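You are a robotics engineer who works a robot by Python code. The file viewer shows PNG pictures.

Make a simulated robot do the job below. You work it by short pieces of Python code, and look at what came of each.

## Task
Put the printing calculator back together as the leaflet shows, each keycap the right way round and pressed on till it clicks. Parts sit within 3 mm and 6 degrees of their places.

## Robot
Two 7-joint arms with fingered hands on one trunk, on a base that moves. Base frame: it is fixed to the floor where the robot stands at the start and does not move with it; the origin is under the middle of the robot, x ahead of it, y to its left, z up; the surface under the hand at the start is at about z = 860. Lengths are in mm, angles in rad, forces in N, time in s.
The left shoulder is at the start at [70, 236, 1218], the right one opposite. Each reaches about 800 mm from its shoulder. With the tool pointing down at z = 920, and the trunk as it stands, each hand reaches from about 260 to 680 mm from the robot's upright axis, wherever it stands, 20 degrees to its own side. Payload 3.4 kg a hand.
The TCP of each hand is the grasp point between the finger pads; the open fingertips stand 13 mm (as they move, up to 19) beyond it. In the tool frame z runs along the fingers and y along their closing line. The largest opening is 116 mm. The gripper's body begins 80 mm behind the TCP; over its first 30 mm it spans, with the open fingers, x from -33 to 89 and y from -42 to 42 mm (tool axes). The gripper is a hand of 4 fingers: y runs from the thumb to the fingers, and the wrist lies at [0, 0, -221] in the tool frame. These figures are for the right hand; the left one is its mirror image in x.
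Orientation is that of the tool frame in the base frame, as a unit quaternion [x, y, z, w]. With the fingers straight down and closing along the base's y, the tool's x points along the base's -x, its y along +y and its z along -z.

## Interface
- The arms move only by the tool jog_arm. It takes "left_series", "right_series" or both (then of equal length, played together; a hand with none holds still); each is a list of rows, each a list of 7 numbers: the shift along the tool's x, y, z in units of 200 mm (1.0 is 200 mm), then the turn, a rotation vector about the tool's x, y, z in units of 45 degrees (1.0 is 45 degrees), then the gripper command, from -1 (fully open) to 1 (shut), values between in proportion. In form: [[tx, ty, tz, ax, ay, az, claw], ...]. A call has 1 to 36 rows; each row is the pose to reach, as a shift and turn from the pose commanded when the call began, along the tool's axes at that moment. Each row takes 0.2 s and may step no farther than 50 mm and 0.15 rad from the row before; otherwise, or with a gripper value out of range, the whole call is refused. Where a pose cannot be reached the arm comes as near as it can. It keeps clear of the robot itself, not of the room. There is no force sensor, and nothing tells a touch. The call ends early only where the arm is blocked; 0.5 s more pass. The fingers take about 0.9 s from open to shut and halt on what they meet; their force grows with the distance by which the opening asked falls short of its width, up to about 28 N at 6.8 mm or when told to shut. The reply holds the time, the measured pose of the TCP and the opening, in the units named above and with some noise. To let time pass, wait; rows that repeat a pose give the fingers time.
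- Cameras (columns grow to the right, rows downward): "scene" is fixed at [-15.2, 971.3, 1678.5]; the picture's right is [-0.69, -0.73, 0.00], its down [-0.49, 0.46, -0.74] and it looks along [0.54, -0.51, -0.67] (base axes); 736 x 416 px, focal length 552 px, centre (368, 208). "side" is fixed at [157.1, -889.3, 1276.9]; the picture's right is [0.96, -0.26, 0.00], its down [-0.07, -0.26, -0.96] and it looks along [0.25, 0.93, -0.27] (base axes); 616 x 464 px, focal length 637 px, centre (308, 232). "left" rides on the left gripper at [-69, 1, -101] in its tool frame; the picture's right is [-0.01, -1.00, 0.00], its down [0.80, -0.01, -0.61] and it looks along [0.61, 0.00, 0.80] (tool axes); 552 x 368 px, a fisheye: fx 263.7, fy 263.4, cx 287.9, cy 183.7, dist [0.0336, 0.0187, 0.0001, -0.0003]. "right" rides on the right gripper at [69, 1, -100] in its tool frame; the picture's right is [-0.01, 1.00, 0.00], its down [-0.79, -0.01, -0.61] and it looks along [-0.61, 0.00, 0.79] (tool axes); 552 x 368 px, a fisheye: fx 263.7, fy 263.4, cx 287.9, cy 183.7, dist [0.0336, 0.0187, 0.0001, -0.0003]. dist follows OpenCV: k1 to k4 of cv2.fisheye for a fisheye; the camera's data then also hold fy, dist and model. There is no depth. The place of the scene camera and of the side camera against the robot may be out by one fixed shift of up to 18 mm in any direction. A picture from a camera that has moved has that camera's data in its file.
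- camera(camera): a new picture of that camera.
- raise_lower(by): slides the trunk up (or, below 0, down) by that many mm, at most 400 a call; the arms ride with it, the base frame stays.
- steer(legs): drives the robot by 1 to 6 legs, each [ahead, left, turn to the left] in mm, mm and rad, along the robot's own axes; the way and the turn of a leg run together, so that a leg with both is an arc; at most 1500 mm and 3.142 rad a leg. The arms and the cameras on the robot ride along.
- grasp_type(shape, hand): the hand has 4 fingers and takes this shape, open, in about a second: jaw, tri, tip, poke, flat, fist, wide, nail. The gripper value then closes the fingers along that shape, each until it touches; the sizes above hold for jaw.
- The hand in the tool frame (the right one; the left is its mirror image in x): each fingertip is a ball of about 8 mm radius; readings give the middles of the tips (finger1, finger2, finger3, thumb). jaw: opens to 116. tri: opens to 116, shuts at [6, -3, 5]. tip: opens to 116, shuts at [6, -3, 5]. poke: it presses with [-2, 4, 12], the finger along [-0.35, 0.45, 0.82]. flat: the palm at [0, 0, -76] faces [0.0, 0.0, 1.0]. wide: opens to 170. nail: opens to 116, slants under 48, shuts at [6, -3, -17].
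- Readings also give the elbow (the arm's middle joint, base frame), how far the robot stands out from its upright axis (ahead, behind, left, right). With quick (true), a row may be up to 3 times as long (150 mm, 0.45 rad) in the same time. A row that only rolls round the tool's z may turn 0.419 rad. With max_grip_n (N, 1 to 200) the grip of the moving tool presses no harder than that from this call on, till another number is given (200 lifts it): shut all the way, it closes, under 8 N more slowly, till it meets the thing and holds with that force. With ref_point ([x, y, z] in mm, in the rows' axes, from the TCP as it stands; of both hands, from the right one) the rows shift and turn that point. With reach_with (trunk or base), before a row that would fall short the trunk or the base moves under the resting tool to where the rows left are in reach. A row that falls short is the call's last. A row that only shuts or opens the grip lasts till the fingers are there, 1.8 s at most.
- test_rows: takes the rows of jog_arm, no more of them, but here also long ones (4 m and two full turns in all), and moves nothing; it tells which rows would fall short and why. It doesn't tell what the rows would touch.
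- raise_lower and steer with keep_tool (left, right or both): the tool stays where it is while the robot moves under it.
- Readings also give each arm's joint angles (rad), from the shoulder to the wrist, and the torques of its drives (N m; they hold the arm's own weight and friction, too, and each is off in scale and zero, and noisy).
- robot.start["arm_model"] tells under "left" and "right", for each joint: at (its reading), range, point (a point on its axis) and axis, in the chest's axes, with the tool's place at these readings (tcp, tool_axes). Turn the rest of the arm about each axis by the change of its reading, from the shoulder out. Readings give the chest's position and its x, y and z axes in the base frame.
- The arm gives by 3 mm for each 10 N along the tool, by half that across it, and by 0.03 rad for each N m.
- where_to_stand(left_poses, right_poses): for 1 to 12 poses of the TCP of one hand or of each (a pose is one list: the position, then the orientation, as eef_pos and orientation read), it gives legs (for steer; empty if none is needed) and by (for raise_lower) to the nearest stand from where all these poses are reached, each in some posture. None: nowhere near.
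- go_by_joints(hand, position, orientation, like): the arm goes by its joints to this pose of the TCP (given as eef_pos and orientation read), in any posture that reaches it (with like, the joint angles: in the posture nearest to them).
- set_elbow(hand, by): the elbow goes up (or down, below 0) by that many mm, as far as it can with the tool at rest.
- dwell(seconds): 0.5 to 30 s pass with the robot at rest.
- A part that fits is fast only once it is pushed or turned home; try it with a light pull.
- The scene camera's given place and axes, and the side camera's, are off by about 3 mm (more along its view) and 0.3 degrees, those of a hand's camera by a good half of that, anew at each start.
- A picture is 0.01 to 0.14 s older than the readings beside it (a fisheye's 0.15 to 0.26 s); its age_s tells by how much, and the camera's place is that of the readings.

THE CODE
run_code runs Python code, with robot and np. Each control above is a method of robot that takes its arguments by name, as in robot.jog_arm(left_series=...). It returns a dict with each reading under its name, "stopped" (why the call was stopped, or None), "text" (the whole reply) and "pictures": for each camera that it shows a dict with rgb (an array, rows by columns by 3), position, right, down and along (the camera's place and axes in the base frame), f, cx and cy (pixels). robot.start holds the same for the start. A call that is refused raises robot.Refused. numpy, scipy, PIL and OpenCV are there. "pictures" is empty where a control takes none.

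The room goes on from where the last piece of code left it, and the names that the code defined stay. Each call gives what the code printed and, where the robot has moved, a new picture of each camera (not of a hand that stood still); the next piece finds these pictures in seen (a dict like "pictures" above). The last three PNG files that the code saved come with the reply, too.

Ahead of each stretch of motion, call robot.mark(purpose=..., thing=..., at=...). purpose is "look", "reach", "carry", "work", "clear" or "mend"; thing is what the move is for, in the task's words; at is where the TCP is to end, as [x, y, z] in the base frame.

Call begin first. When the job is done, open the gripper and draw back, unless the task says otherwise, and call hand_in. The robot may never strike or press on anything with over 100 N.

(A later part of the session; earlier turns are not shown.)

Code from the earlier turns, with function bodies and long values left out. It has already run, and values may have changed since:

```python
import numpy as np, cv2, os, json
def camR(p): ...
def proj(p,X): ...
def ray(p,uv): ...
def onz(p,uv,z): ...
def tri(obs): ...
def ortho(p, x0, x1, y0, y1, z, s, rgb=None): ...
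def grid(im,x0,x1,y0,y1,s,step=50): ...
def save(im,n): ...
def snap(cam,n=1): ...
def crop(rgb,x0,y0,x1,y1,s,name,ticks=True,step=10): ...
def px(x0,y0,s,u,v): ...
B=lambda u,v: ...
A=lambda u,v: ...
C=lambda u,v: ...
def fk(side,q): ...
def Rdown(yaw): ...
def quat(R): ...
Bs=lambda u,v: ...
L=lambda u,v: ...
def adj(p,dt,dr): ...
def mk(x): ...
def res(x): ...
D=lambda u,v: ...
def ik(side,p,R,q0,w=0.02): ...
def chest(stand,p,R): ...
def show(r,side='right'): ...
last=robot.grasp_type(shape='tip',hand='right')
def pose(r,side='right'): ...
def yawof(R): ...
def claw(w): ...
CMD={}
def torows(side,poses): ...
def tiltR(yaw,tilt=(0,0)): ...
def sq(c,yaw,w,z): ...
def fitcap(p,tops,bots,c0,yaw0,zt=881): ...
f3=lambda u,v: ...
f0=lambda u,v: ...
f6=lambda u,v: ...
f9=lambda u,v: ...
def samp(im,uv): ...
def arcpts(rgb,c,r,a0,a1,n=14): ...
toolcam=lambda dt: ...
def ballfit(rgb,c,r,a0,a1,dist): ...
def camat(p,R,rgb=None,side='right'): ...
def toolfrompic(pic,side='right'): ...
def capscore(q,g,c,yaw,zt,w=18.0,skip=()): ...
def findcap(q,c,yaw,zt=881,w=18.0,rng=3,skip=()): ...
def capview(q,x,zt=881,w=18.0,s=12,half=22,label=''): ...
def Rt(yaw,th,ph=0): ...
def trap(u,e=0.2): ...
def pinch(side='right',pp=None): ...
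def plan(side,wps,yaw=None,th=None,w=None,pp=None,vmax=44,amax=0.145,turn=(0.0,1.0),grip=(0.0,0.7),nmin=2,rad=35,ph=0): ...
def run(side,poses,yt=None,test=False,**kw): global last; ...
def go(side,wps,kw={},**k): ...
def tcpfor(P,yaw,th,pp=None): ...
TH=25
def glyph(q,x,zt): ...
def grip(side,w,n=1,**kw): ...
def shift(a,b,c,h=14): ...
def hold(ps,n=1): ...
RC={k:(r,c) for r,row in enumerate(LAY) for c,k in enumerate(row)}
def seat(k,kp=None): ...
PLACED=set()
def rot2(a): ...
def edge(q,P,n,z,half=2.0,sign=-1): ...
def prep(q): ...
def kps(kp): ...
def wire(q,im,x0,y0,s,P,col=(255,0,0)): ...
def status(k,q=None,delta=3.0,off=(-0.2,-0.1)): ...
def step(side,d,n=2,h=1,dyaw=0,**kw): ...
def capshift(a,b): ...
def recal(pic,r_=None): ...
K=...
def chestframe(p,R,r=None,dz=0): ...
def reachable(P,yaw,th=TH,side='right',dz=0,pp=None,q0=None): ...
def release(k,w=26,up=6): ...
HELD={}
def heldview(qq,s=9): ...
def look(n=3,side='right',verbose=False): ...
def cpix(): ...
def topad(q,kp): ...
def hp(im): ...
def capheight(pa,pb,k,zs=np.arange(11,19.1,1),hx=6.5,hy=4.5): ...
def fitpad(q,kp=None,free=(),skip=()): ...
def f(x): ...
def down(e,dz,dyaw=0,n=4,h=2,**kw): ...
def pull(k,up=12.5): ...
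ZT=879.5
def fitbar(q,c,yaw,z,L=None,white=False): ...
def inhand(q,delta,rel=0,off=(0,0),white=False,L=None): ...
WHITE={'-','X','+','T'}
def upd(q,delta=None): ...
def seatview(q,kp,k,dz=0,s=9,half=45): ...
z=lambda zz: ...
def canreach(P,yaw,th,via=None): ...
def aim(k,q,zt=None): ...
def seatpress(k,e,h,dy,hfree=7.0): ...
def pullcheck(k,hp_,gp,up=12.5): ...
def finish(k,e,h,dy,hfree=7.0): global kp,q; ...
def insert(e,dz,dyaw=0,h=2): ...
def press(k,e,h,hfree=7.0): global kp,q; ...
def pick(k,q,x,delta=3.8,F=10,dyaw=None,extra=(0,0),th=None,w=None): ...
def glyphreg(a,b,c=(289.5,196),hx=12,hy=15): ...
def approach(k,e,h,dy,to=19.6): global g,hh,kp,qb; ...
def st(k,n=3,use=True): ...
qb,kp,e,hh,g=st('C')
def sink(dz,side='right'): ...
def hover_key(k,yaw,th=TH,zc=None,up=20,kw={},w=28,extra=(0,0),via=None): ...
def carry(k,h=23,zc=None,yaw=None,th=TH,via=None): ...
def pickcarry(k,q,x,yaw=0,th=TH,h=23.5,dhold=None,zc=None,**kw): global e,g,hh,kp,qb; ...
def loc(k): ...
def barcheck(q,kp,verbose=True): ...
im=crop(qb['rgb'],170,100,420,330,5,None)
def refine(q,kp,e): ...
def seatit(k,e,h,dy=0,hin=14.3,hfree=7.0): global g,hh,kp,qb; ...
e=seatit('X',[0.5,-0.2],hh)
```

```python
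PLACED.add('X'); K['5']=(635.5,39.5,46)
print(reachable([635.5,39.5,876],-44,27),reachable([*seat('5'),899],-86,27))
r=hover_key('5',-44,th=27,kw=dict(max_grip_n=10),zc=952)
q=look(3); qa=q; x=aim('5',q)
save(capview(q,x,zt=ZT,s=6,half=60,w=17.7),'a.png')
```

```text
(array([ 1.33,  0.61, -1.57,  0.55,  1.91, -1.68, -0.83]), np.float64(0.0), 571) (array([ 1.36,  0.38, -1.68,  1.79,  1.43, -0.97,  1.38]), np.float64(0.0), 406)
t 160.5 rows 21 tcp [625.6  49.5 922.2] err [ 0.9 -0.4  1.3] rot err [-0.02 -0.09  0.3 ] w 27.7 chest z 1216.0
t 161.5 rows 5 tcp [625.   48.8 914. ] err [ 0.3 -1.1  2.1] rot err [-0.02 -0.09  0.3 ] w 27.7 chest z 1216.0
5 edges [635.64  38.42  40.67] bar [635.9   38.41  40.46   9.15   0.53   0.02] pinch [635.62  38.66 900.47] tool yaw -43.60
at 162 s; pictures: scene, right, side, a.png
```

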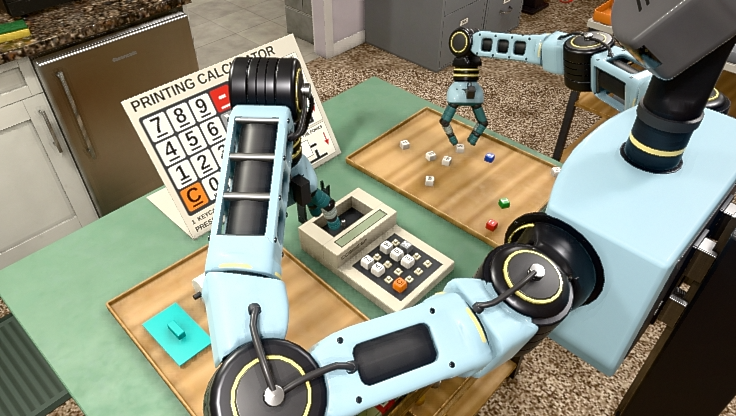

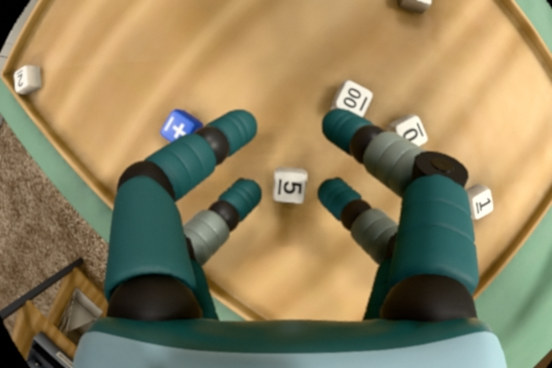

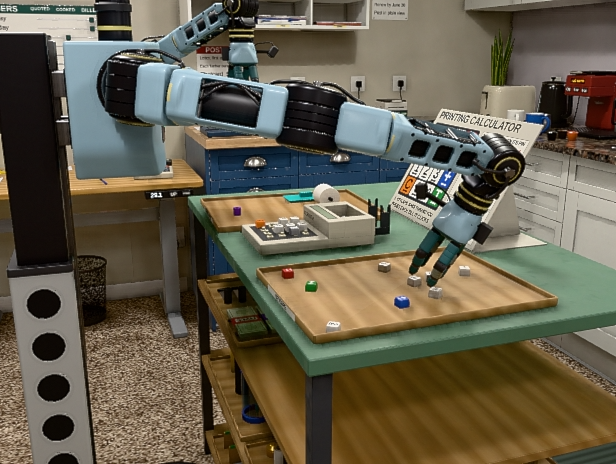

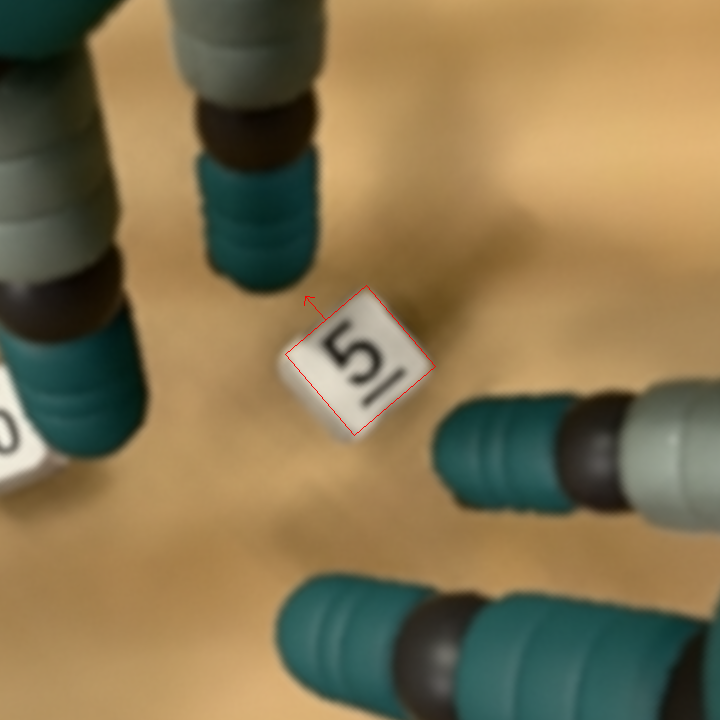

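```python
if pickcarry('5',qa,x,yaw=-86,th=27,delta=3.7,h=24):
    e=refine(qb,kp,e)
    if np.abs(e).max()<2.5:
        e=approach('5',e,hh,HELD['dy'],to=19.7); e=refine(qb,kp,e)
        save(seatview(qb,kp,'5',dz=hh+HELD['delta']-15,s=11,half=33),'b.png')
```

```text
t 164.5 rows 6 tcp [626.4  49.7 888.5] err [ 0.3 -1.   1.3] rot err [-0.19  0.03 -0.15] w 5.2 chest z 1213.1
[[19.4, 6.3, 3.1], [-19.3, 15.8, 4.6], [-18.4, -14.2, 4.0], [19.3, -5.1, 3.4]]
held 5 pinch [636.09  39.02 875.86] delta 3.6 off [-0.08  0.57] rel yaw 90.41 bar [8.84 0.47 0.02] edges-bar [-0.13 -0.03 -0.15]
t 169.1 rows 16 tcp [469.8 467.1 936.9] err [-0.7 -0.  -0.3] rot err [-0.26 -0.05  0.07] w 5.1 chest z 1212.6
t 170.3 rows 5 tcp [468.4 466.9 926. ] err [-2.1 -0.2 -0.2] rot err [-0.26 -0.05  0.07] w 5.1 chest z 1212.2
[[-19.3, 15.2, 4.6], [-18.4, -14.3, 4.2]]
c [458.56 438.16] yaw 3.65 z 889.89 n (54, 139, 198) rms 0.14 | need xy [1.6  0.22] pinch over base 23.18 tool yaw-pad -90.35 cmd z 913.80
   bar [-0.23, 0.63, 90.53, 8.97, 0.38, 0.07] reg (array([ 0.099, -0.453,  0.988,  0.153]), np.float64(0.987)) oreg [-0.2   0.62] need yaw -0.02
   fitted caps vs grid {'6': [0.12, 0.0, -0.7, 8.84], 'X': [0.19, 0.27, 1.75, 9.23]}
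   need [1.69 0.31]
t 171.4 rows 5 tcp [469.8 467.  923.1] err [-2.4 -0.4  0.4] rot err [-0.26 -0.05  0.08] w 5.1 chest z 1212.2
c [458.95 437.85] yaw 3.65 z 891.02 n (55, 137, 200) rms 0.14 | need xy [-0.65 -0.16] pinch over base 19.50 tool yaw-pad -90.35 cmd z 910.32
   bar [-0.23, 0.64, 90.46, 8.98, 0.37, 0.06] reg (array([ 0.102, -0.453,  0.988,  0.128]), np.float64(0.987)) oreg [-0.2   0.63] need yaw -0.00
   fitted caps vs grid {'6': [0.12, 0.13, -0.22, 8.86], '9': [0.04, 0.05, -0.95, 8.91]}
   need [-0.61 -0.1 ]
at 171 s; pictures: scene, right, side, a.png, b.png
```

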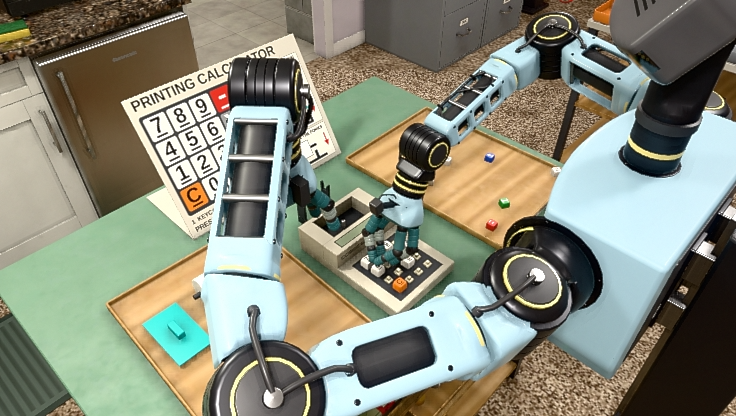

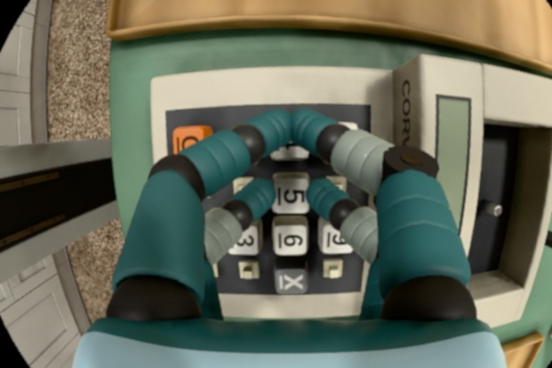

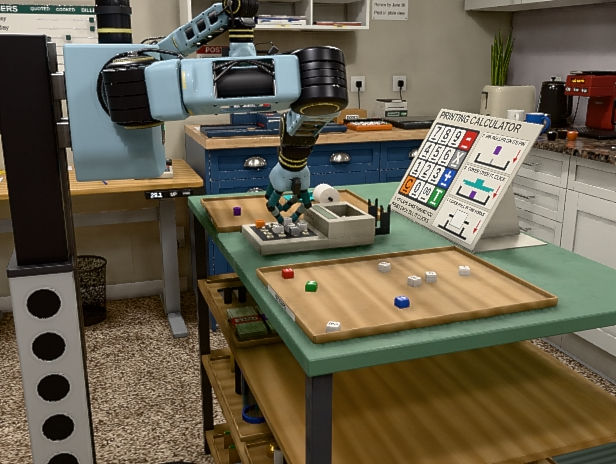

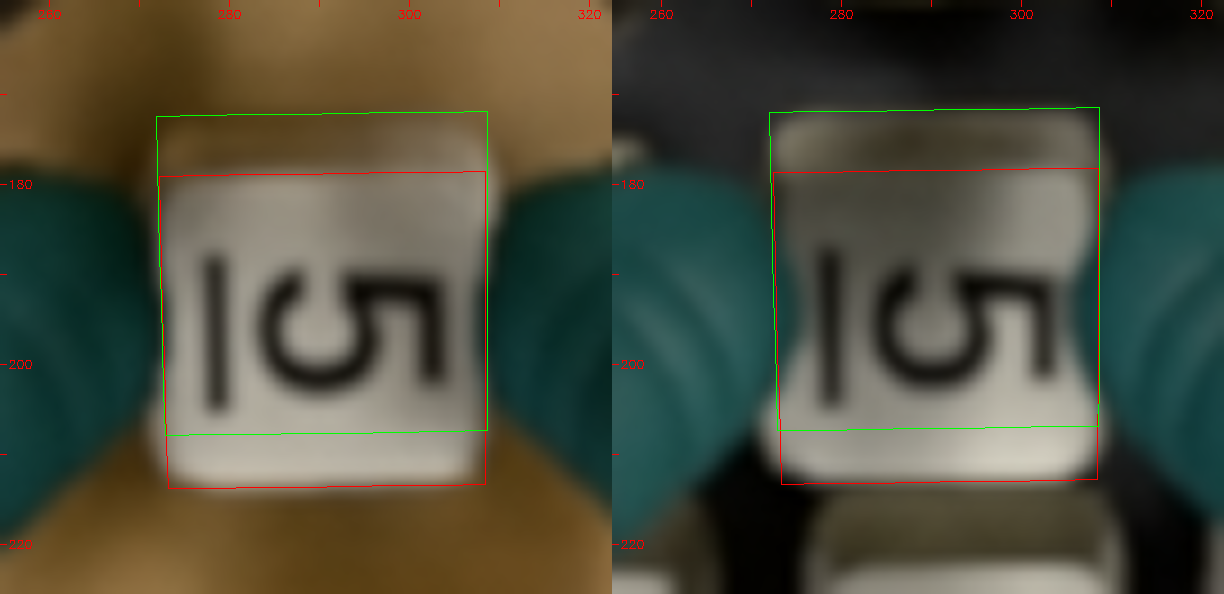

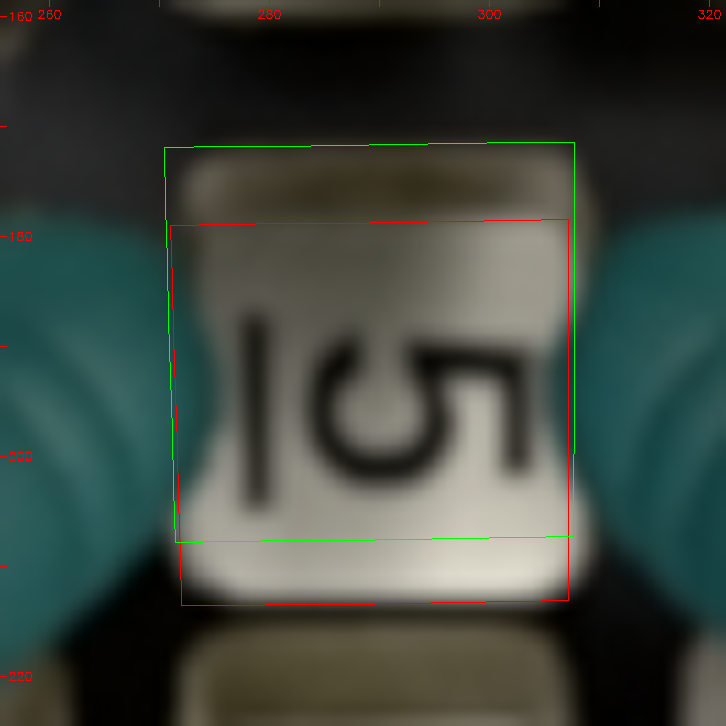

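```python
e=seatit('5',[-0.45,-0.1],hh,hfree=7.3)
```

```text
t 172.6 rows 5 tcp [469.5 467.7 917.8] err [-2.2  0.4  0.3] rot err [-0.27  0.1   0.12] w 5.0 chest z 1212.2
   torques [13.44, 0.52, 5.36, 0.78, 0.04, 0.69, 0.1]
c [459.   438.48] yaw 3.71 z 890.09 n (61, 130, 198) rms 0.18 | need xy [-0.24  0.09] pinch over base 15.00 tool yaw-pad -90.39 cmd z 905.12
   bar [-0.27, 0.62, 90.81, 8.96, 0.38, 0.08] reg (array([ 0.07 , -0.46 ,  0.987,  0.224]), np.float64(0.987)) oreg [-0.2   0.61] need yaw -0.05
   fitted caps vs grid {'6': [0.18, 0.03, -0.56, 8.69], '9': [0.07, 0.07, -0.49, 8.86], 'X': [0.19, 0.17, 1.26, 9.26]}
   need [-0.14  0.14]
t 173.5 rows 4 tcp [470.5 465.5 912. ] err [-1.2 -1.9  2.2] rot err [-0.26 -0.05  0.08] w 5.0 chest z 1211.9
   torques [12.0, 0.89, 4.29, 0.96, -0.01, 0.25, 0.14]
c [459.2  437.21] yaw 3.65 z 890.09 n (53, 115, 175) rms 0.13 | need xy [-0.34 -0.22] pinch over base 9.26 tool yaw-pad -90.36 cmd z 897.41
   bar [-0.06, 0.6, 90.11, 8.9, 0.42, 0.03] reg (array([ 0.001, -0.186,  0.988,  0.279]), np.float64(0.99)) oreg [-0.06  0.57] need yaw -0.08
t 175.0 rows 5 tcp [471.8 466.6 923.4] err [ 0.1 -0.8  1.1] rot err [-0.26 -0.05  0.08] w 4.1 chest z 1211.7
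    [[-20.0, 13.7, 4.1], [-18.4, -14.3, 4.2]] 13.79
   pull: hand rose 10.0, cap rose 5.2 (3 to 4 = key travel), fit 0.98; bar vs seat [ 0.07 -0.16 -4.39  9.08  0.77  0.05]
at 175 s; pictures: scene, side, a.png
```

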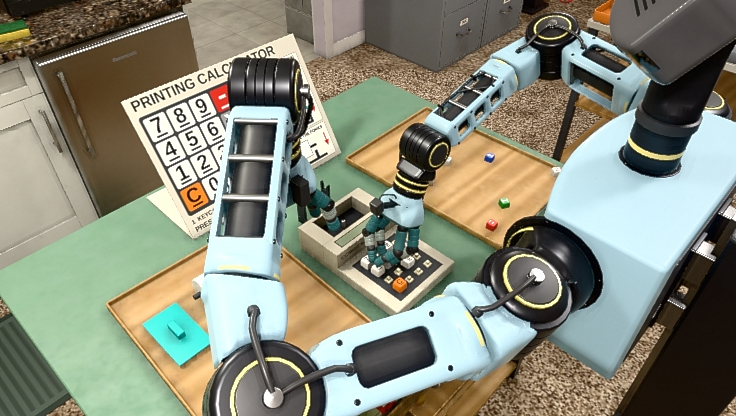

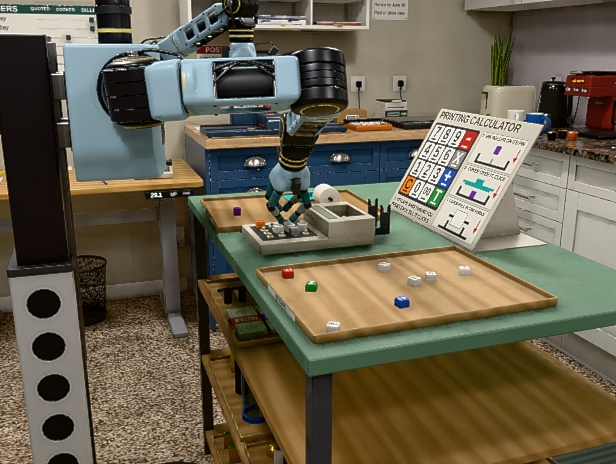

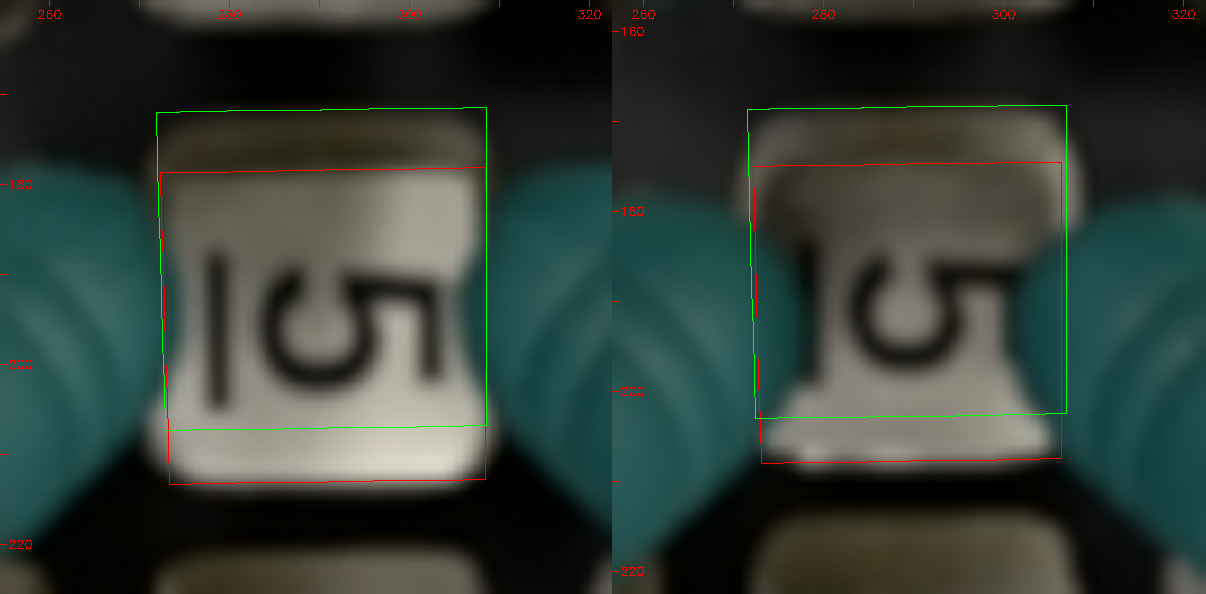

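```python
PLACED.add('5')
print(reachable([738,127,876],-108,27),reachable([*seat('1'),899],-176,27), canreach([*seat('1'),899],-176,27,[[*seat('5'),945],[*seat('1'),945]]))
print(canreach([738,127,876],-108,27,[[*seat('5'),950],[738,127,930]]))
```

```text
(array([ 1.35,  0.5 , -1.59,  0.57,  2.03, -1.17,  0.29]), np.float64(0.0), 570) (array([ 0.81, -0.02, -1.35,  1.8 ,  0.34, -1.88,  3.  ]), np.float64(0.0), 404) every row is in reach
every row is in reach
at 175 s; pictures: scene, side
```

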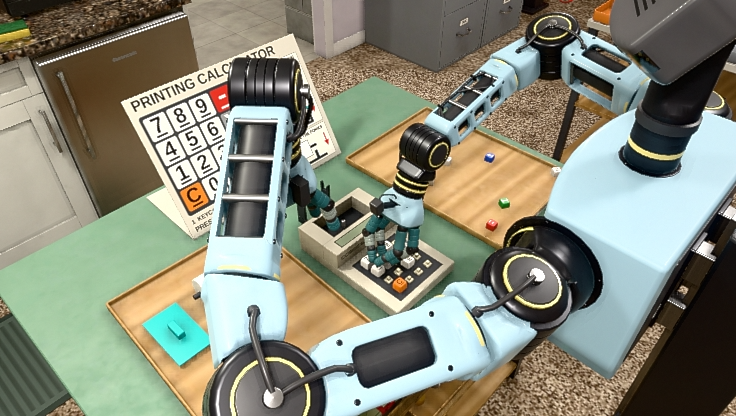

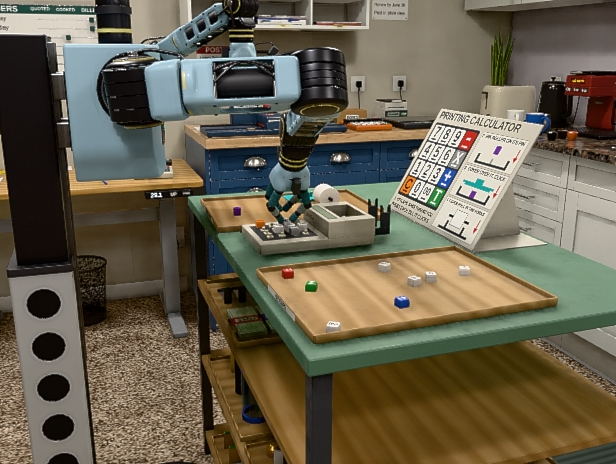

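```python
for th in(27,25,22):
    print(th,reachable([*seat('1'),899],-176.3,th),[canreach([*seat('1'),899],y,th,[[*seat('5'),945],[*seat('1'),945]])[:60] for y in(-180,-186)])
r=hover_key('1',-108,th=25,kw=dict(max_grip_n=10),zc=955)
q=look(3); qa=q; x=aim('1',q); print(r['right_joint angles'])
save(capview(q,x,zt=ZT,s=6,half=60,w=17.7),'a.png')
```

```text
27 (array([ 0.8 , -0.03, -1.35,  1.8 ,  0.33, -1.88,  3.  ]), np.float64(0.0), 404) ['every row is in reach', 'every row is in reach']
25 (array([ 0.82, -0.03, -1.34,  1.79,  0.38, -1.88,  3.  ]), np.float64(0.0), 407) ['every row is in reach', 'every row is in reach']
22 (array([ 2.31, -0.4 , -2.39,  1.7 ,  2.25, -0.57,  3.  ]), np.float64(40.4), 425) ['every row is in reach', 'every row is in reach']
t 179.3 rows 15 tcp [742.1 142.  921.4] err [-0.7  0.3  1.1] rot err [-0.18  0.06 -0.16] w 28.6 chest z 1214.4
t 180.3 rows 5 tcp [742.3 142.7 911.9] err [-0.5  1.   0.6] rot err [-0.18  0.06 -0.16] w 28.6 chest z 1214.4
1 edges [740.1  128.38  70.38] bar [739.87 128.49  69.72   8.79   0.53   0.01] pinch [738.24 127.97 899.72] tool yaw -108.10
[1.452, 0.553, -1.745, 0.695, 2.105, -1.154, 0.368]
at 180 s; pictures: scene, right, side, a.png
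```

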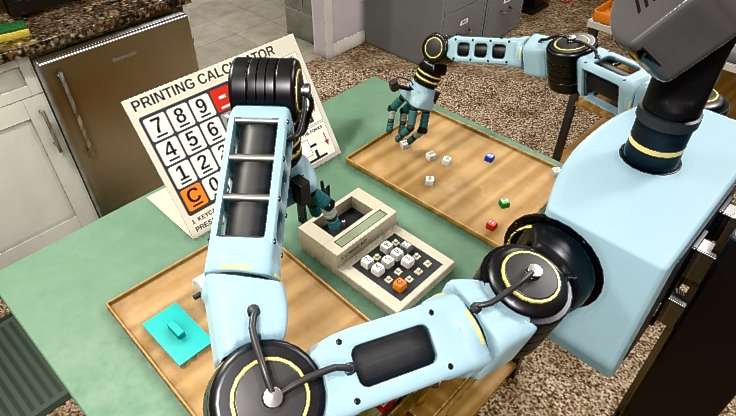

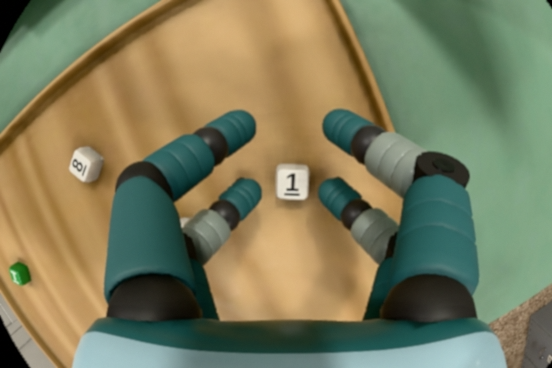

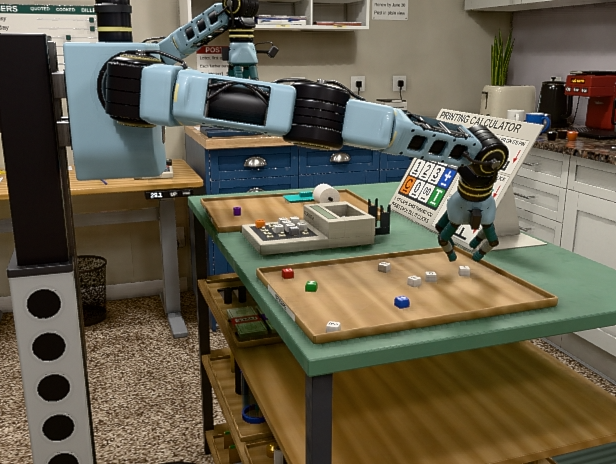

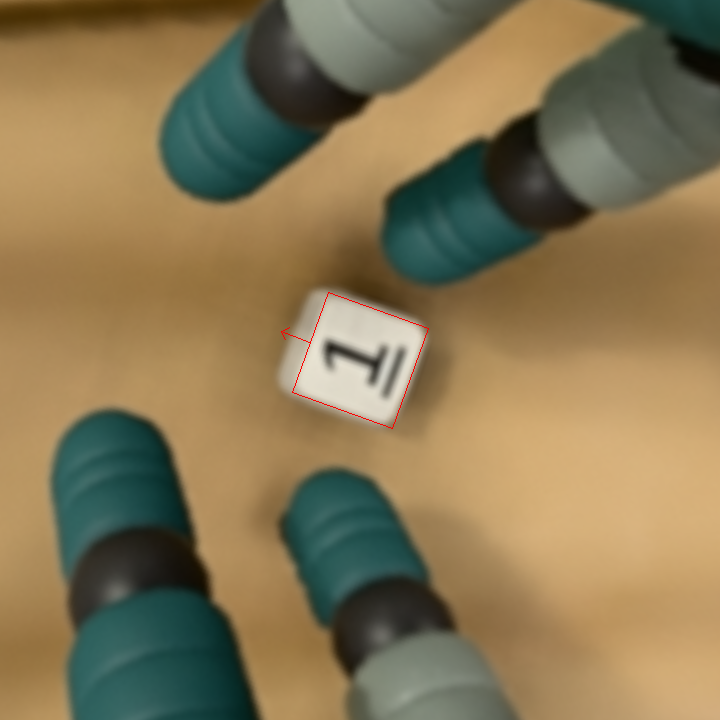

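```python
if pickcarry('1',qa,x,yaw=-176,th=25,delta=3.5,h=24,zc=958):
    print(last['right_joint angles'],last['right_elbow'])
    e=refine(qb,kp,e)
    if np.abs(e).max()<2.5:
        e=approach('1',e*0.85,hh,HELD['dy'],to=19.9); e=refine(qb,kp,e)
        save(seatview(qb,kp,'1',dz=hh+HELD['delta']-15,s=11,half=33),'b.png')
```

```text
t 186.6 rows 6 tcp [743.9 141.6 887.6] err [-1.  -0.4 -0. ] rot err [-0.17  0.28  0.3 ] w 6.4 chest z 1214.4
[[18.6, 4.3, 4.0], [-18.4, 15.8, 4.8], [-18.8, -14.6, 4.3], [19.1, -6.8, 4.0]]
held 1 pinch [739.02 127.77 875.88] delta 3.6 off [-0.32  1.13] rel yaw 178.99 bar [9.01 0.47 0.01] edges-bar [0.02 0.16 0.06]
t 192.7 rows 17 tcp [455.9 479.9 938. ] err [-2.3  0.1  1.4] rot err [-0.21  0.03 -0.03] w 6.3 chest z 1214.8
t 194.1 rows 5 tcp [457.4 479.5 925.8] err [-0.8 -0.3  0.2] rot err [-0.21  0.03 -0.03] w 6.3 chest z 1214.8
[[-18.4, 15.8, 4.8], [-18.5, -12.9, 4.4]]
   pictures: [[477.1, 481.1, 1046.6], [477.1, 481.1, 1046.7], [477.1, 481.1, 1046.7], [477.1, 481.1, 1046.7]]
c [460.62 437.51] yaw 3.60 z 890.95 n (41, 158, 208) rms 0.13 | need xy [ 0.98 -0.25] pinch over base 22.95 tool yaw-pad -178.86 cmd z 913.80
   bar [-0.89, 0.98, 180.24, 8.97, 0.53, 0.03] reg (array([ 0.169, -1.314,  0.986, -1.478]), np.float64(0.993)) oreg [-0.85  1.22] need yaw -1.51
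[0.852, -0.028, -1.337, 1.813, 0.422, -1.899, 3.007] [368.8, 177.3, 1041.5]
   fitted caps vs grid {'7': [-0.09, -0.09, -0.49, 8.74], '9': [-0.04, 0.06, 0.1, 8.73], 'C': [0.14, -0.12, -0.41, 8.91]}
   need [ 0.96 -0.31]
t 196.6 rows 5 tcp [456.8 478.6 923. ] err [-2.3 -0.5  0.4] rot err [-0.27 -0.08  0.18] w 6.3 chest z 1214.8
   pictures: [[477.3, 479.0, 1042.5], [477.3, 478.9, 1042.6], [477.3, 478.9, 1042.6], [477.3, 479.0, 1042.6], [477.3, 479.0, 1042.6], [477.3, 479.0, 1042.6]]
c [459.87 436.84] yaw 3.69 z 890.07 n (42, 161, 210) rms 0.12 | need xy [0.44 0.57] pinch over base 19.86 tool yaw-pad -180.35 cmd z 910.75
   bar [-0.9, 1.04, 180.08, 8.98, 0.52, 0.03] reg (array([ 0.14 , -1.327,  0.985, -1.442]), np.float64(0.993)) oreg [-0.86  1.21] need yaw 0.06
   fitted caps vs grid {'7': [0.0, -0.04, -0.48, 8.82], '9': [0.08, 0.08, -0.16, 8.72], 'C': [0.32, -0.07, -0.39, 8.85], 'X': [0.18, 0.07, 0.58, 9.32]}
   need [0.51 0.58]
at 199 s; pictures: scene, right, side, a.png, b.png
```

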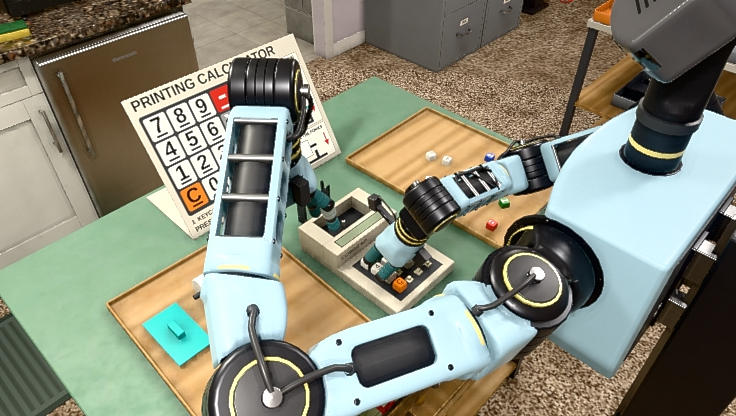

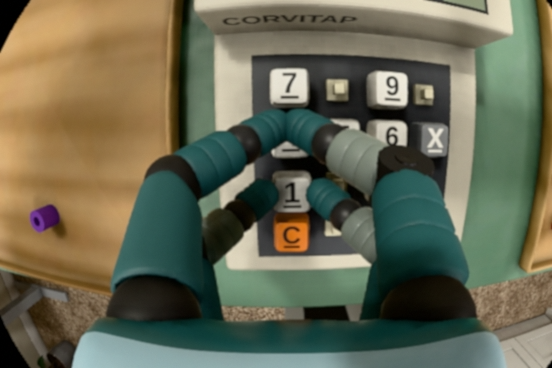

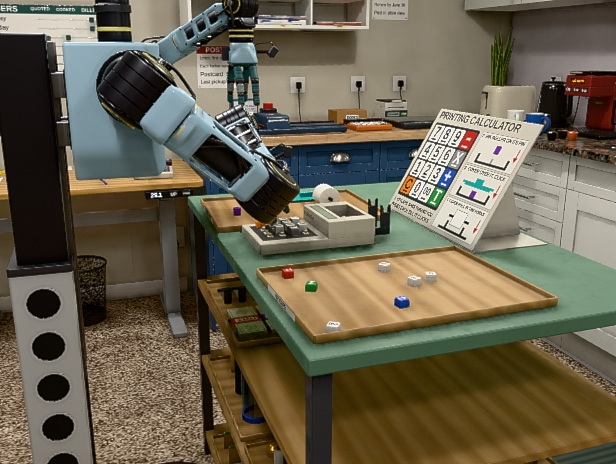

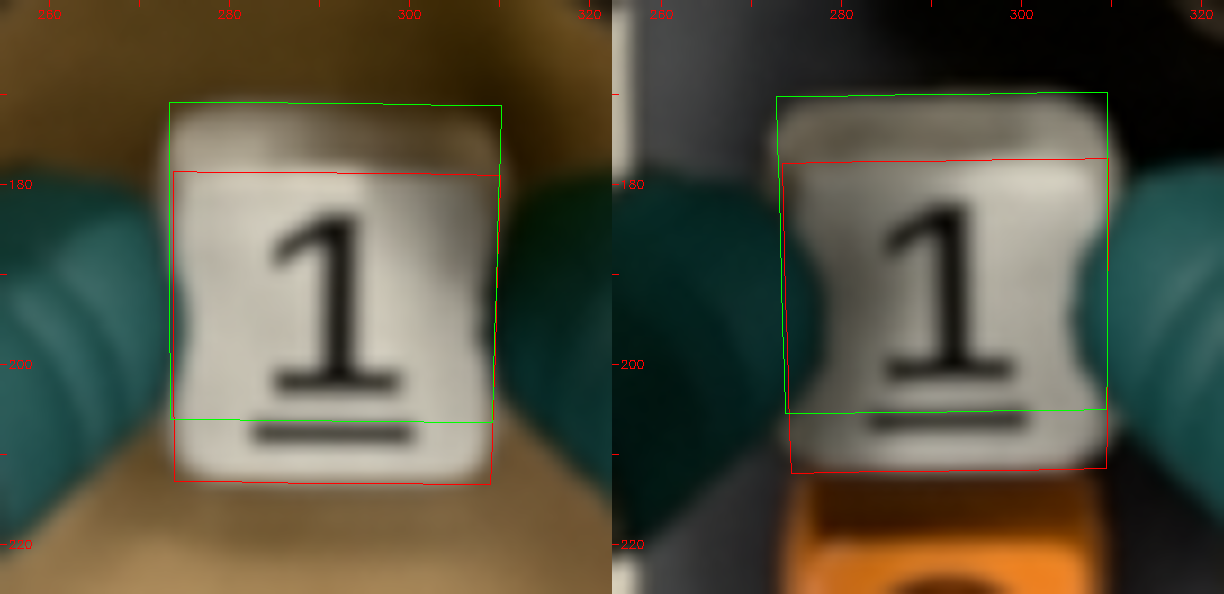

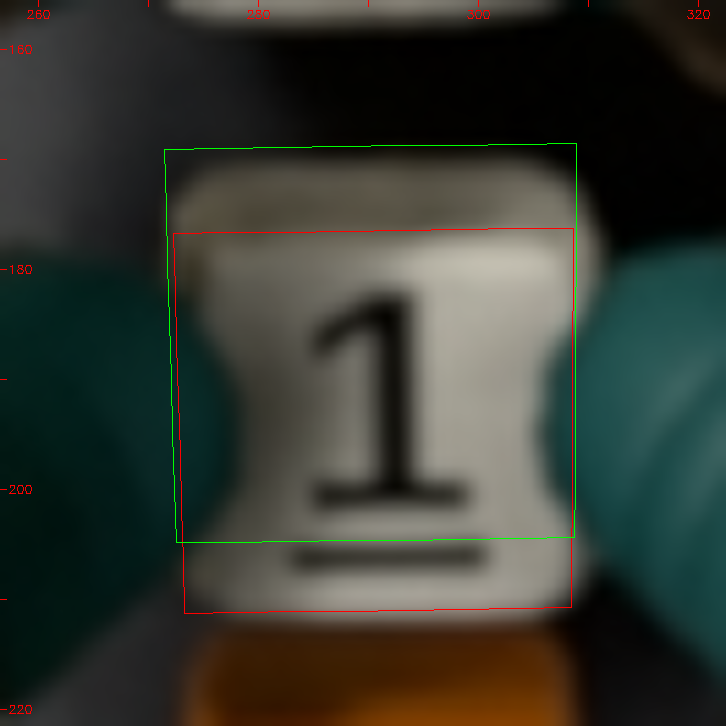

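```python
HELD['delta']=1.6
e=seatit('1',[0.8,0.45],hh,hin=15.3,hfree=8.0)
```

```text
t 200.6 rows 5 tcp [459.3 477.4 918.7] err [-0.6 -2.2  0.7] rot err [-0.38 -0.08  0.16] w 6.3 chest z 1214.8
   torques [10.6, -3.06, 4.12, 6.36, -0.49, 0.17, 0.16]
c [460.2  436.99] yaw 3.63 z 890.67 n (50, 158, 212) rms 0.11 | need xy [-0.32  0.35] pinch over base 15.17 tool yaw-pad -180.37 cmd z 906.19
   bar [-0.43, 1.07, 180.16, 9.04, 0.54, 0.02] reg (array([ 0.223, -1.348,  0.985, -1.539]), np.float64(0.993)) oreg [-0.46  1.26] need yaw -0.01
code41:29: RuntimeWarning: divide by zero encountered in scalar divide
  return np.r_[p[:2]+rot2(p[2])@[BAR['d'],0],p[2],p[3],p[4],r_.std()/abs(co[4])]
   fitted caps vs grid {'4': [0.05, 0.01, 0.77, 8.62], '7': [0.02, -0.01, -0.42, 8.87], '9': [0.03, 0.08, -0.15, 8.73], 'C': [0.32, -0.08, -0.7, 8.92]}
   need [-0.29  0.35]
t 202.8 rows 4 tcp [458.  479.4 912.8] err [-1.7 -0.4  1.9] rot err [-0.27 -0.08  0.18] w 6.4 chest z 1212.8
   torques [9.01, -3.82, 3.45, 4.97, -0.08, 0.52, 0.13]
c [460.01 437.23] yaw 3.63 z 890.69 n (54, 154, 212) rms 0.13 | need xy [-0.09 -0.14] pinch over base 9.76 tool yaw-pad -180.33 cmd z 899.02
   bar [-0.21, 1.38, 179.71, 8.89, 0.48, 0.02] reg (array([ 0.636, -0.786,  0.982, -1.198]), np.float64(0.989)) oreg [-0.16  1.46] need yaw -0.05
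t 205.8 rows 5 tcp [458.5 479.5 922.6] err [-1.2 -0.3 -0.8] rot err [-0.27 -0.08  0.18] w 4.5 chest z 1214.0
    [[-18.9, 14.4, 3.1], [-18.9, -11.8, 2.7]] 11.01
   pull: hand rose 10.2, cap rose 3.7 (3 to 4 = key travel), fit 0.98; bar vs seat [ 0.09 -0.18  0.05  8.57  0.44  0.1 ]
at 206 s; pictures: scene, side, a.png
```

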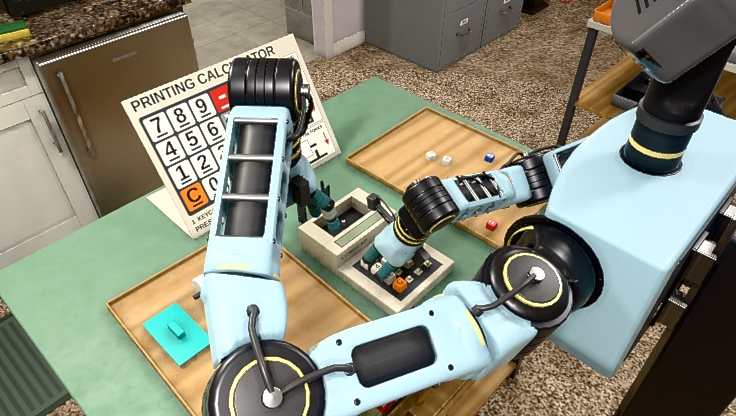

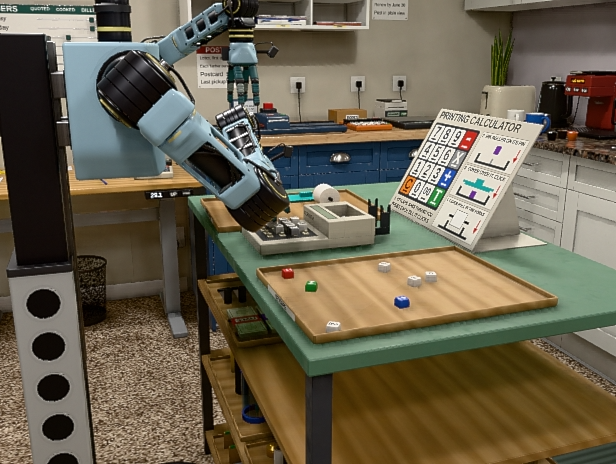

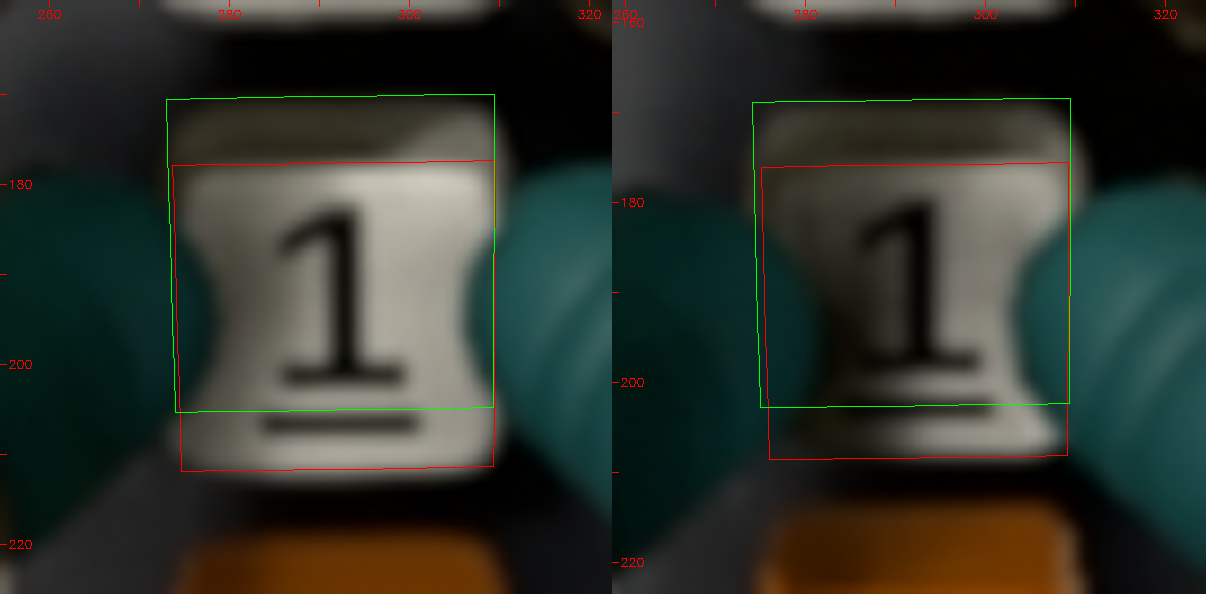

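```python
PLACED.add('1')
r=hover_key('00',-161,th=25,kw=dict(max_grip_n=10),zc=952)
q=look(3); qa=q; x=aim('00',q); print(r['right_joint angles'],r['right_elbow'])
save(capview(q,x,zt=ZT,s=6,half=60,w=17.7),'a.png')
```

```text
t 209.9 rows 14 tcp [638.4 107.3 921.5] err [-0.2  0.8  1.2] rot err [-0.02  0.17  0.11] w 29.4 chest z 1214.7
t 210.9 rows 5 tcp [637.6 105.4 913.2] err [-1.  -1.1  1.9] rot err [-0.02  0.17  0.11] w 29.4 chest z 1214.7
00 edges [ 625.03   99.95 -160.45] bar [ 624.48  100.65 -160.54    9.04    0.57    0.01] pinch [623.98 100.56 901.36] tool yaw -160.88
[0.567, 0.956, -0.621, 1.808, 0.965, -1.302, 1.847] [286.5, -73.1, 1084.3]
at 211 s; pictures: scene, right, side, a.png
```

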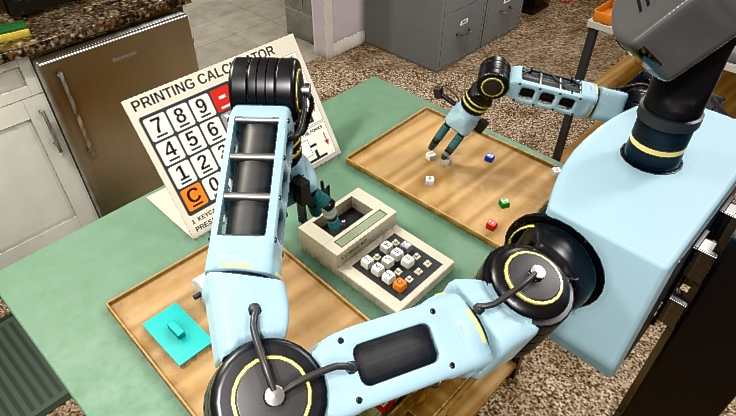

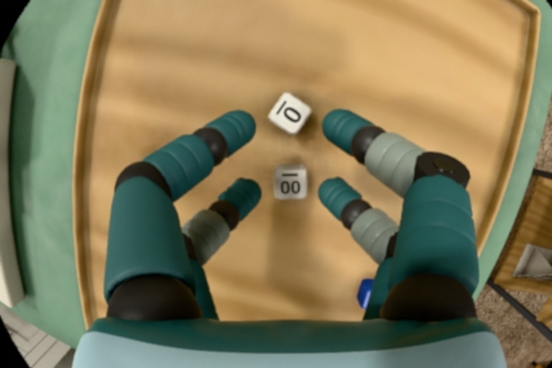

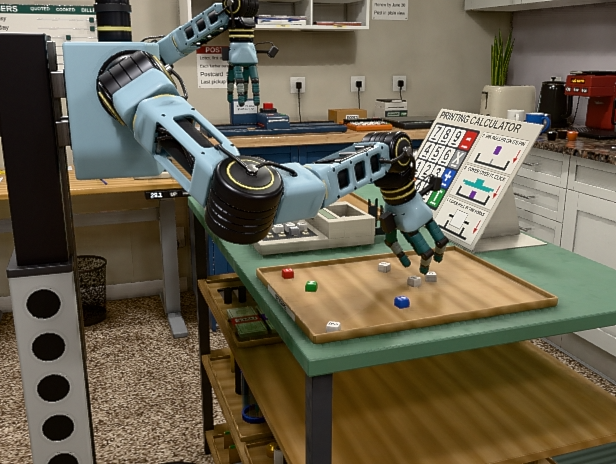

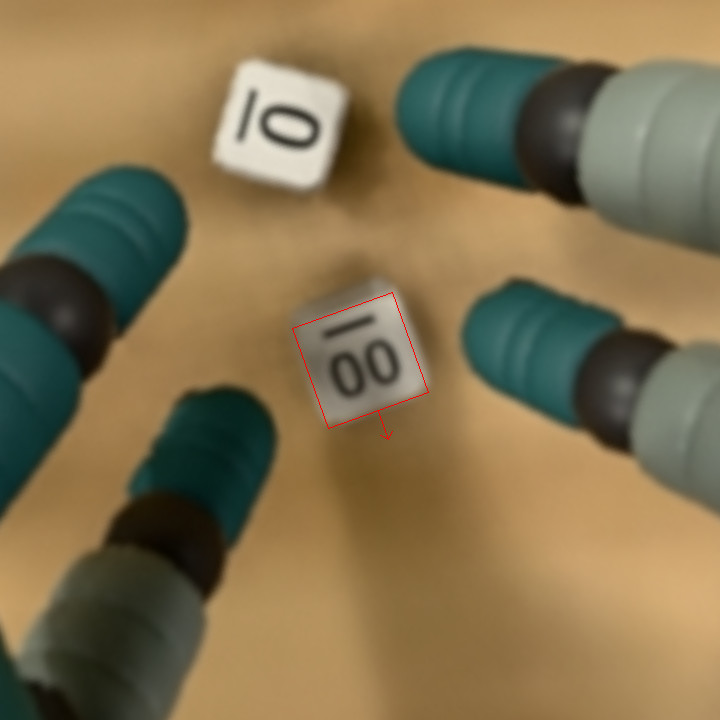

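```python
def toplace(k,x,yaw,th=TH,delta=4.0,**kw):
    global e
    if pickcarry(k,qa,x,yaw=yaw,th=th,delta=delta,h=24,**kw):
        print(last['right_joint angles'],last['right_elbow'])
        # allow for creep, read from the picture's shift along the line of sight
        drop=max(0,-g[1]/1.95/np.tan(np.radians(40-th))) if g[2]<0.992 else 0
        print('   creep about %.1f'%drop)
        e=refine(qb,kp,e)
        if np.abs(e).max()<3:
            e=approach(k,e*0.85,hh,HELD['dy'],to=20.3); e=refine(qb,kp,e)
            save(seatview(qb,kp,k,dz=hh+HELD['delta']-15,s=11,half=33),'b.png')
toplace('00',x,4,zc=950,F=9)
```

```text
t 213.9 rows 6 tcp [637.7 106.9 887.8] err [-1.4  0.2  2.3] rot err [-0.02  0.17 -0.28] w 6.0 chest z 1214.7
[[18.4, 6.0, 3.0], [-19.1, 15.2, 4.1], [-19.3, -16.9, 4.0], [18.5, -5.0, 3.2]]
held 00 pinch [623.57 101.26 875.92] delta 3.6 off [-1.02 -0.  ] rel yaw 0.29 bar [8.94 0.45 0.02] edges-bar [0.11 0.02 0.9 ]
t 220.4 rows 27 tcp [404.2 421.9 937.7] err [-1.2  0.9  1.1] rot err [-0.06 -0.04  0.04] w 5.6 chest z 1215.4
t 221.4 rows 5 tcp [403.6 420.6 927.2] err [-1.8 -0.4  1.6] rot err [-0.06 -0.04  0.04] w 5.6 chest z 1215.4
[[-19.1, 15.2, 4.1], [-19.3, -15.5, 3.9]]
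c [457.79 437.96] yaw 3.57 z 890.30 n (44, 66, 126) rms 0.18 | need xy [0.45 0.4 ] pinch over base 24.15 tool yaw-pad -0.16 cmd z 913.80
   bar [-1.11, 0.04, 1.03, 8.82, 0.51, 0.02] reg (array([-0.193, -0.665,  0.985, -0.069]), np.float64(0.965)) oreg [-1.23 -0.1 ] need yaw -0.46
[1.176, 0.161, -1.407, 1.564, 1.607, -1.744, -0.169] [417.3, 127.5, 1112.1]
   creep about 1.3
   fitted caps vs grid {'3': [0.07, -0.08, 0.11, 8.94], '5': [-0.11, -0.13, 0.2, 8.68], '6': [0.01, -0.21, -0.45, 8.9], '9': [-0.11, -0.07, -0.53, 8.73]}
   need [0.42 0.34]
t 222.5 rows 5 tcp [405.2 420.1 922.7] err [-0.5 -1.3  0.9] rot err [-0.16 -0.05  0.05] w 5.6 chest z 1215.4
c [458.55 437.48] yaw 3.71 z 890.53 n (42, 61, 113) rms 0.18 | need xy [-0.58  0.13] pinch over base 20.08 tool yaw-pad -0.73 cmd z 909.95
   bar [-1.08, -0.01, 0.58, 8.8, 0.52, 0.02] reg (array([-0.186, -0.674,  0.984, -0.051]), np.float64(0.961)) oreg [-1.23 -0.1 ] need yaw 0.30
   fitted caps vs grid {'3': [0.21, -0.03, 0.03, 9.03], '5': [0.11, -0.11, 0.35, 8.78], '6': [0.15, -0.15, -0.47, 8.87], '9': [0.12, -0.05, -0.78, 8.74]}
   need [-0.49  0.08]
at 223 s; pictures: scene, right, side, a.png, b.png
```

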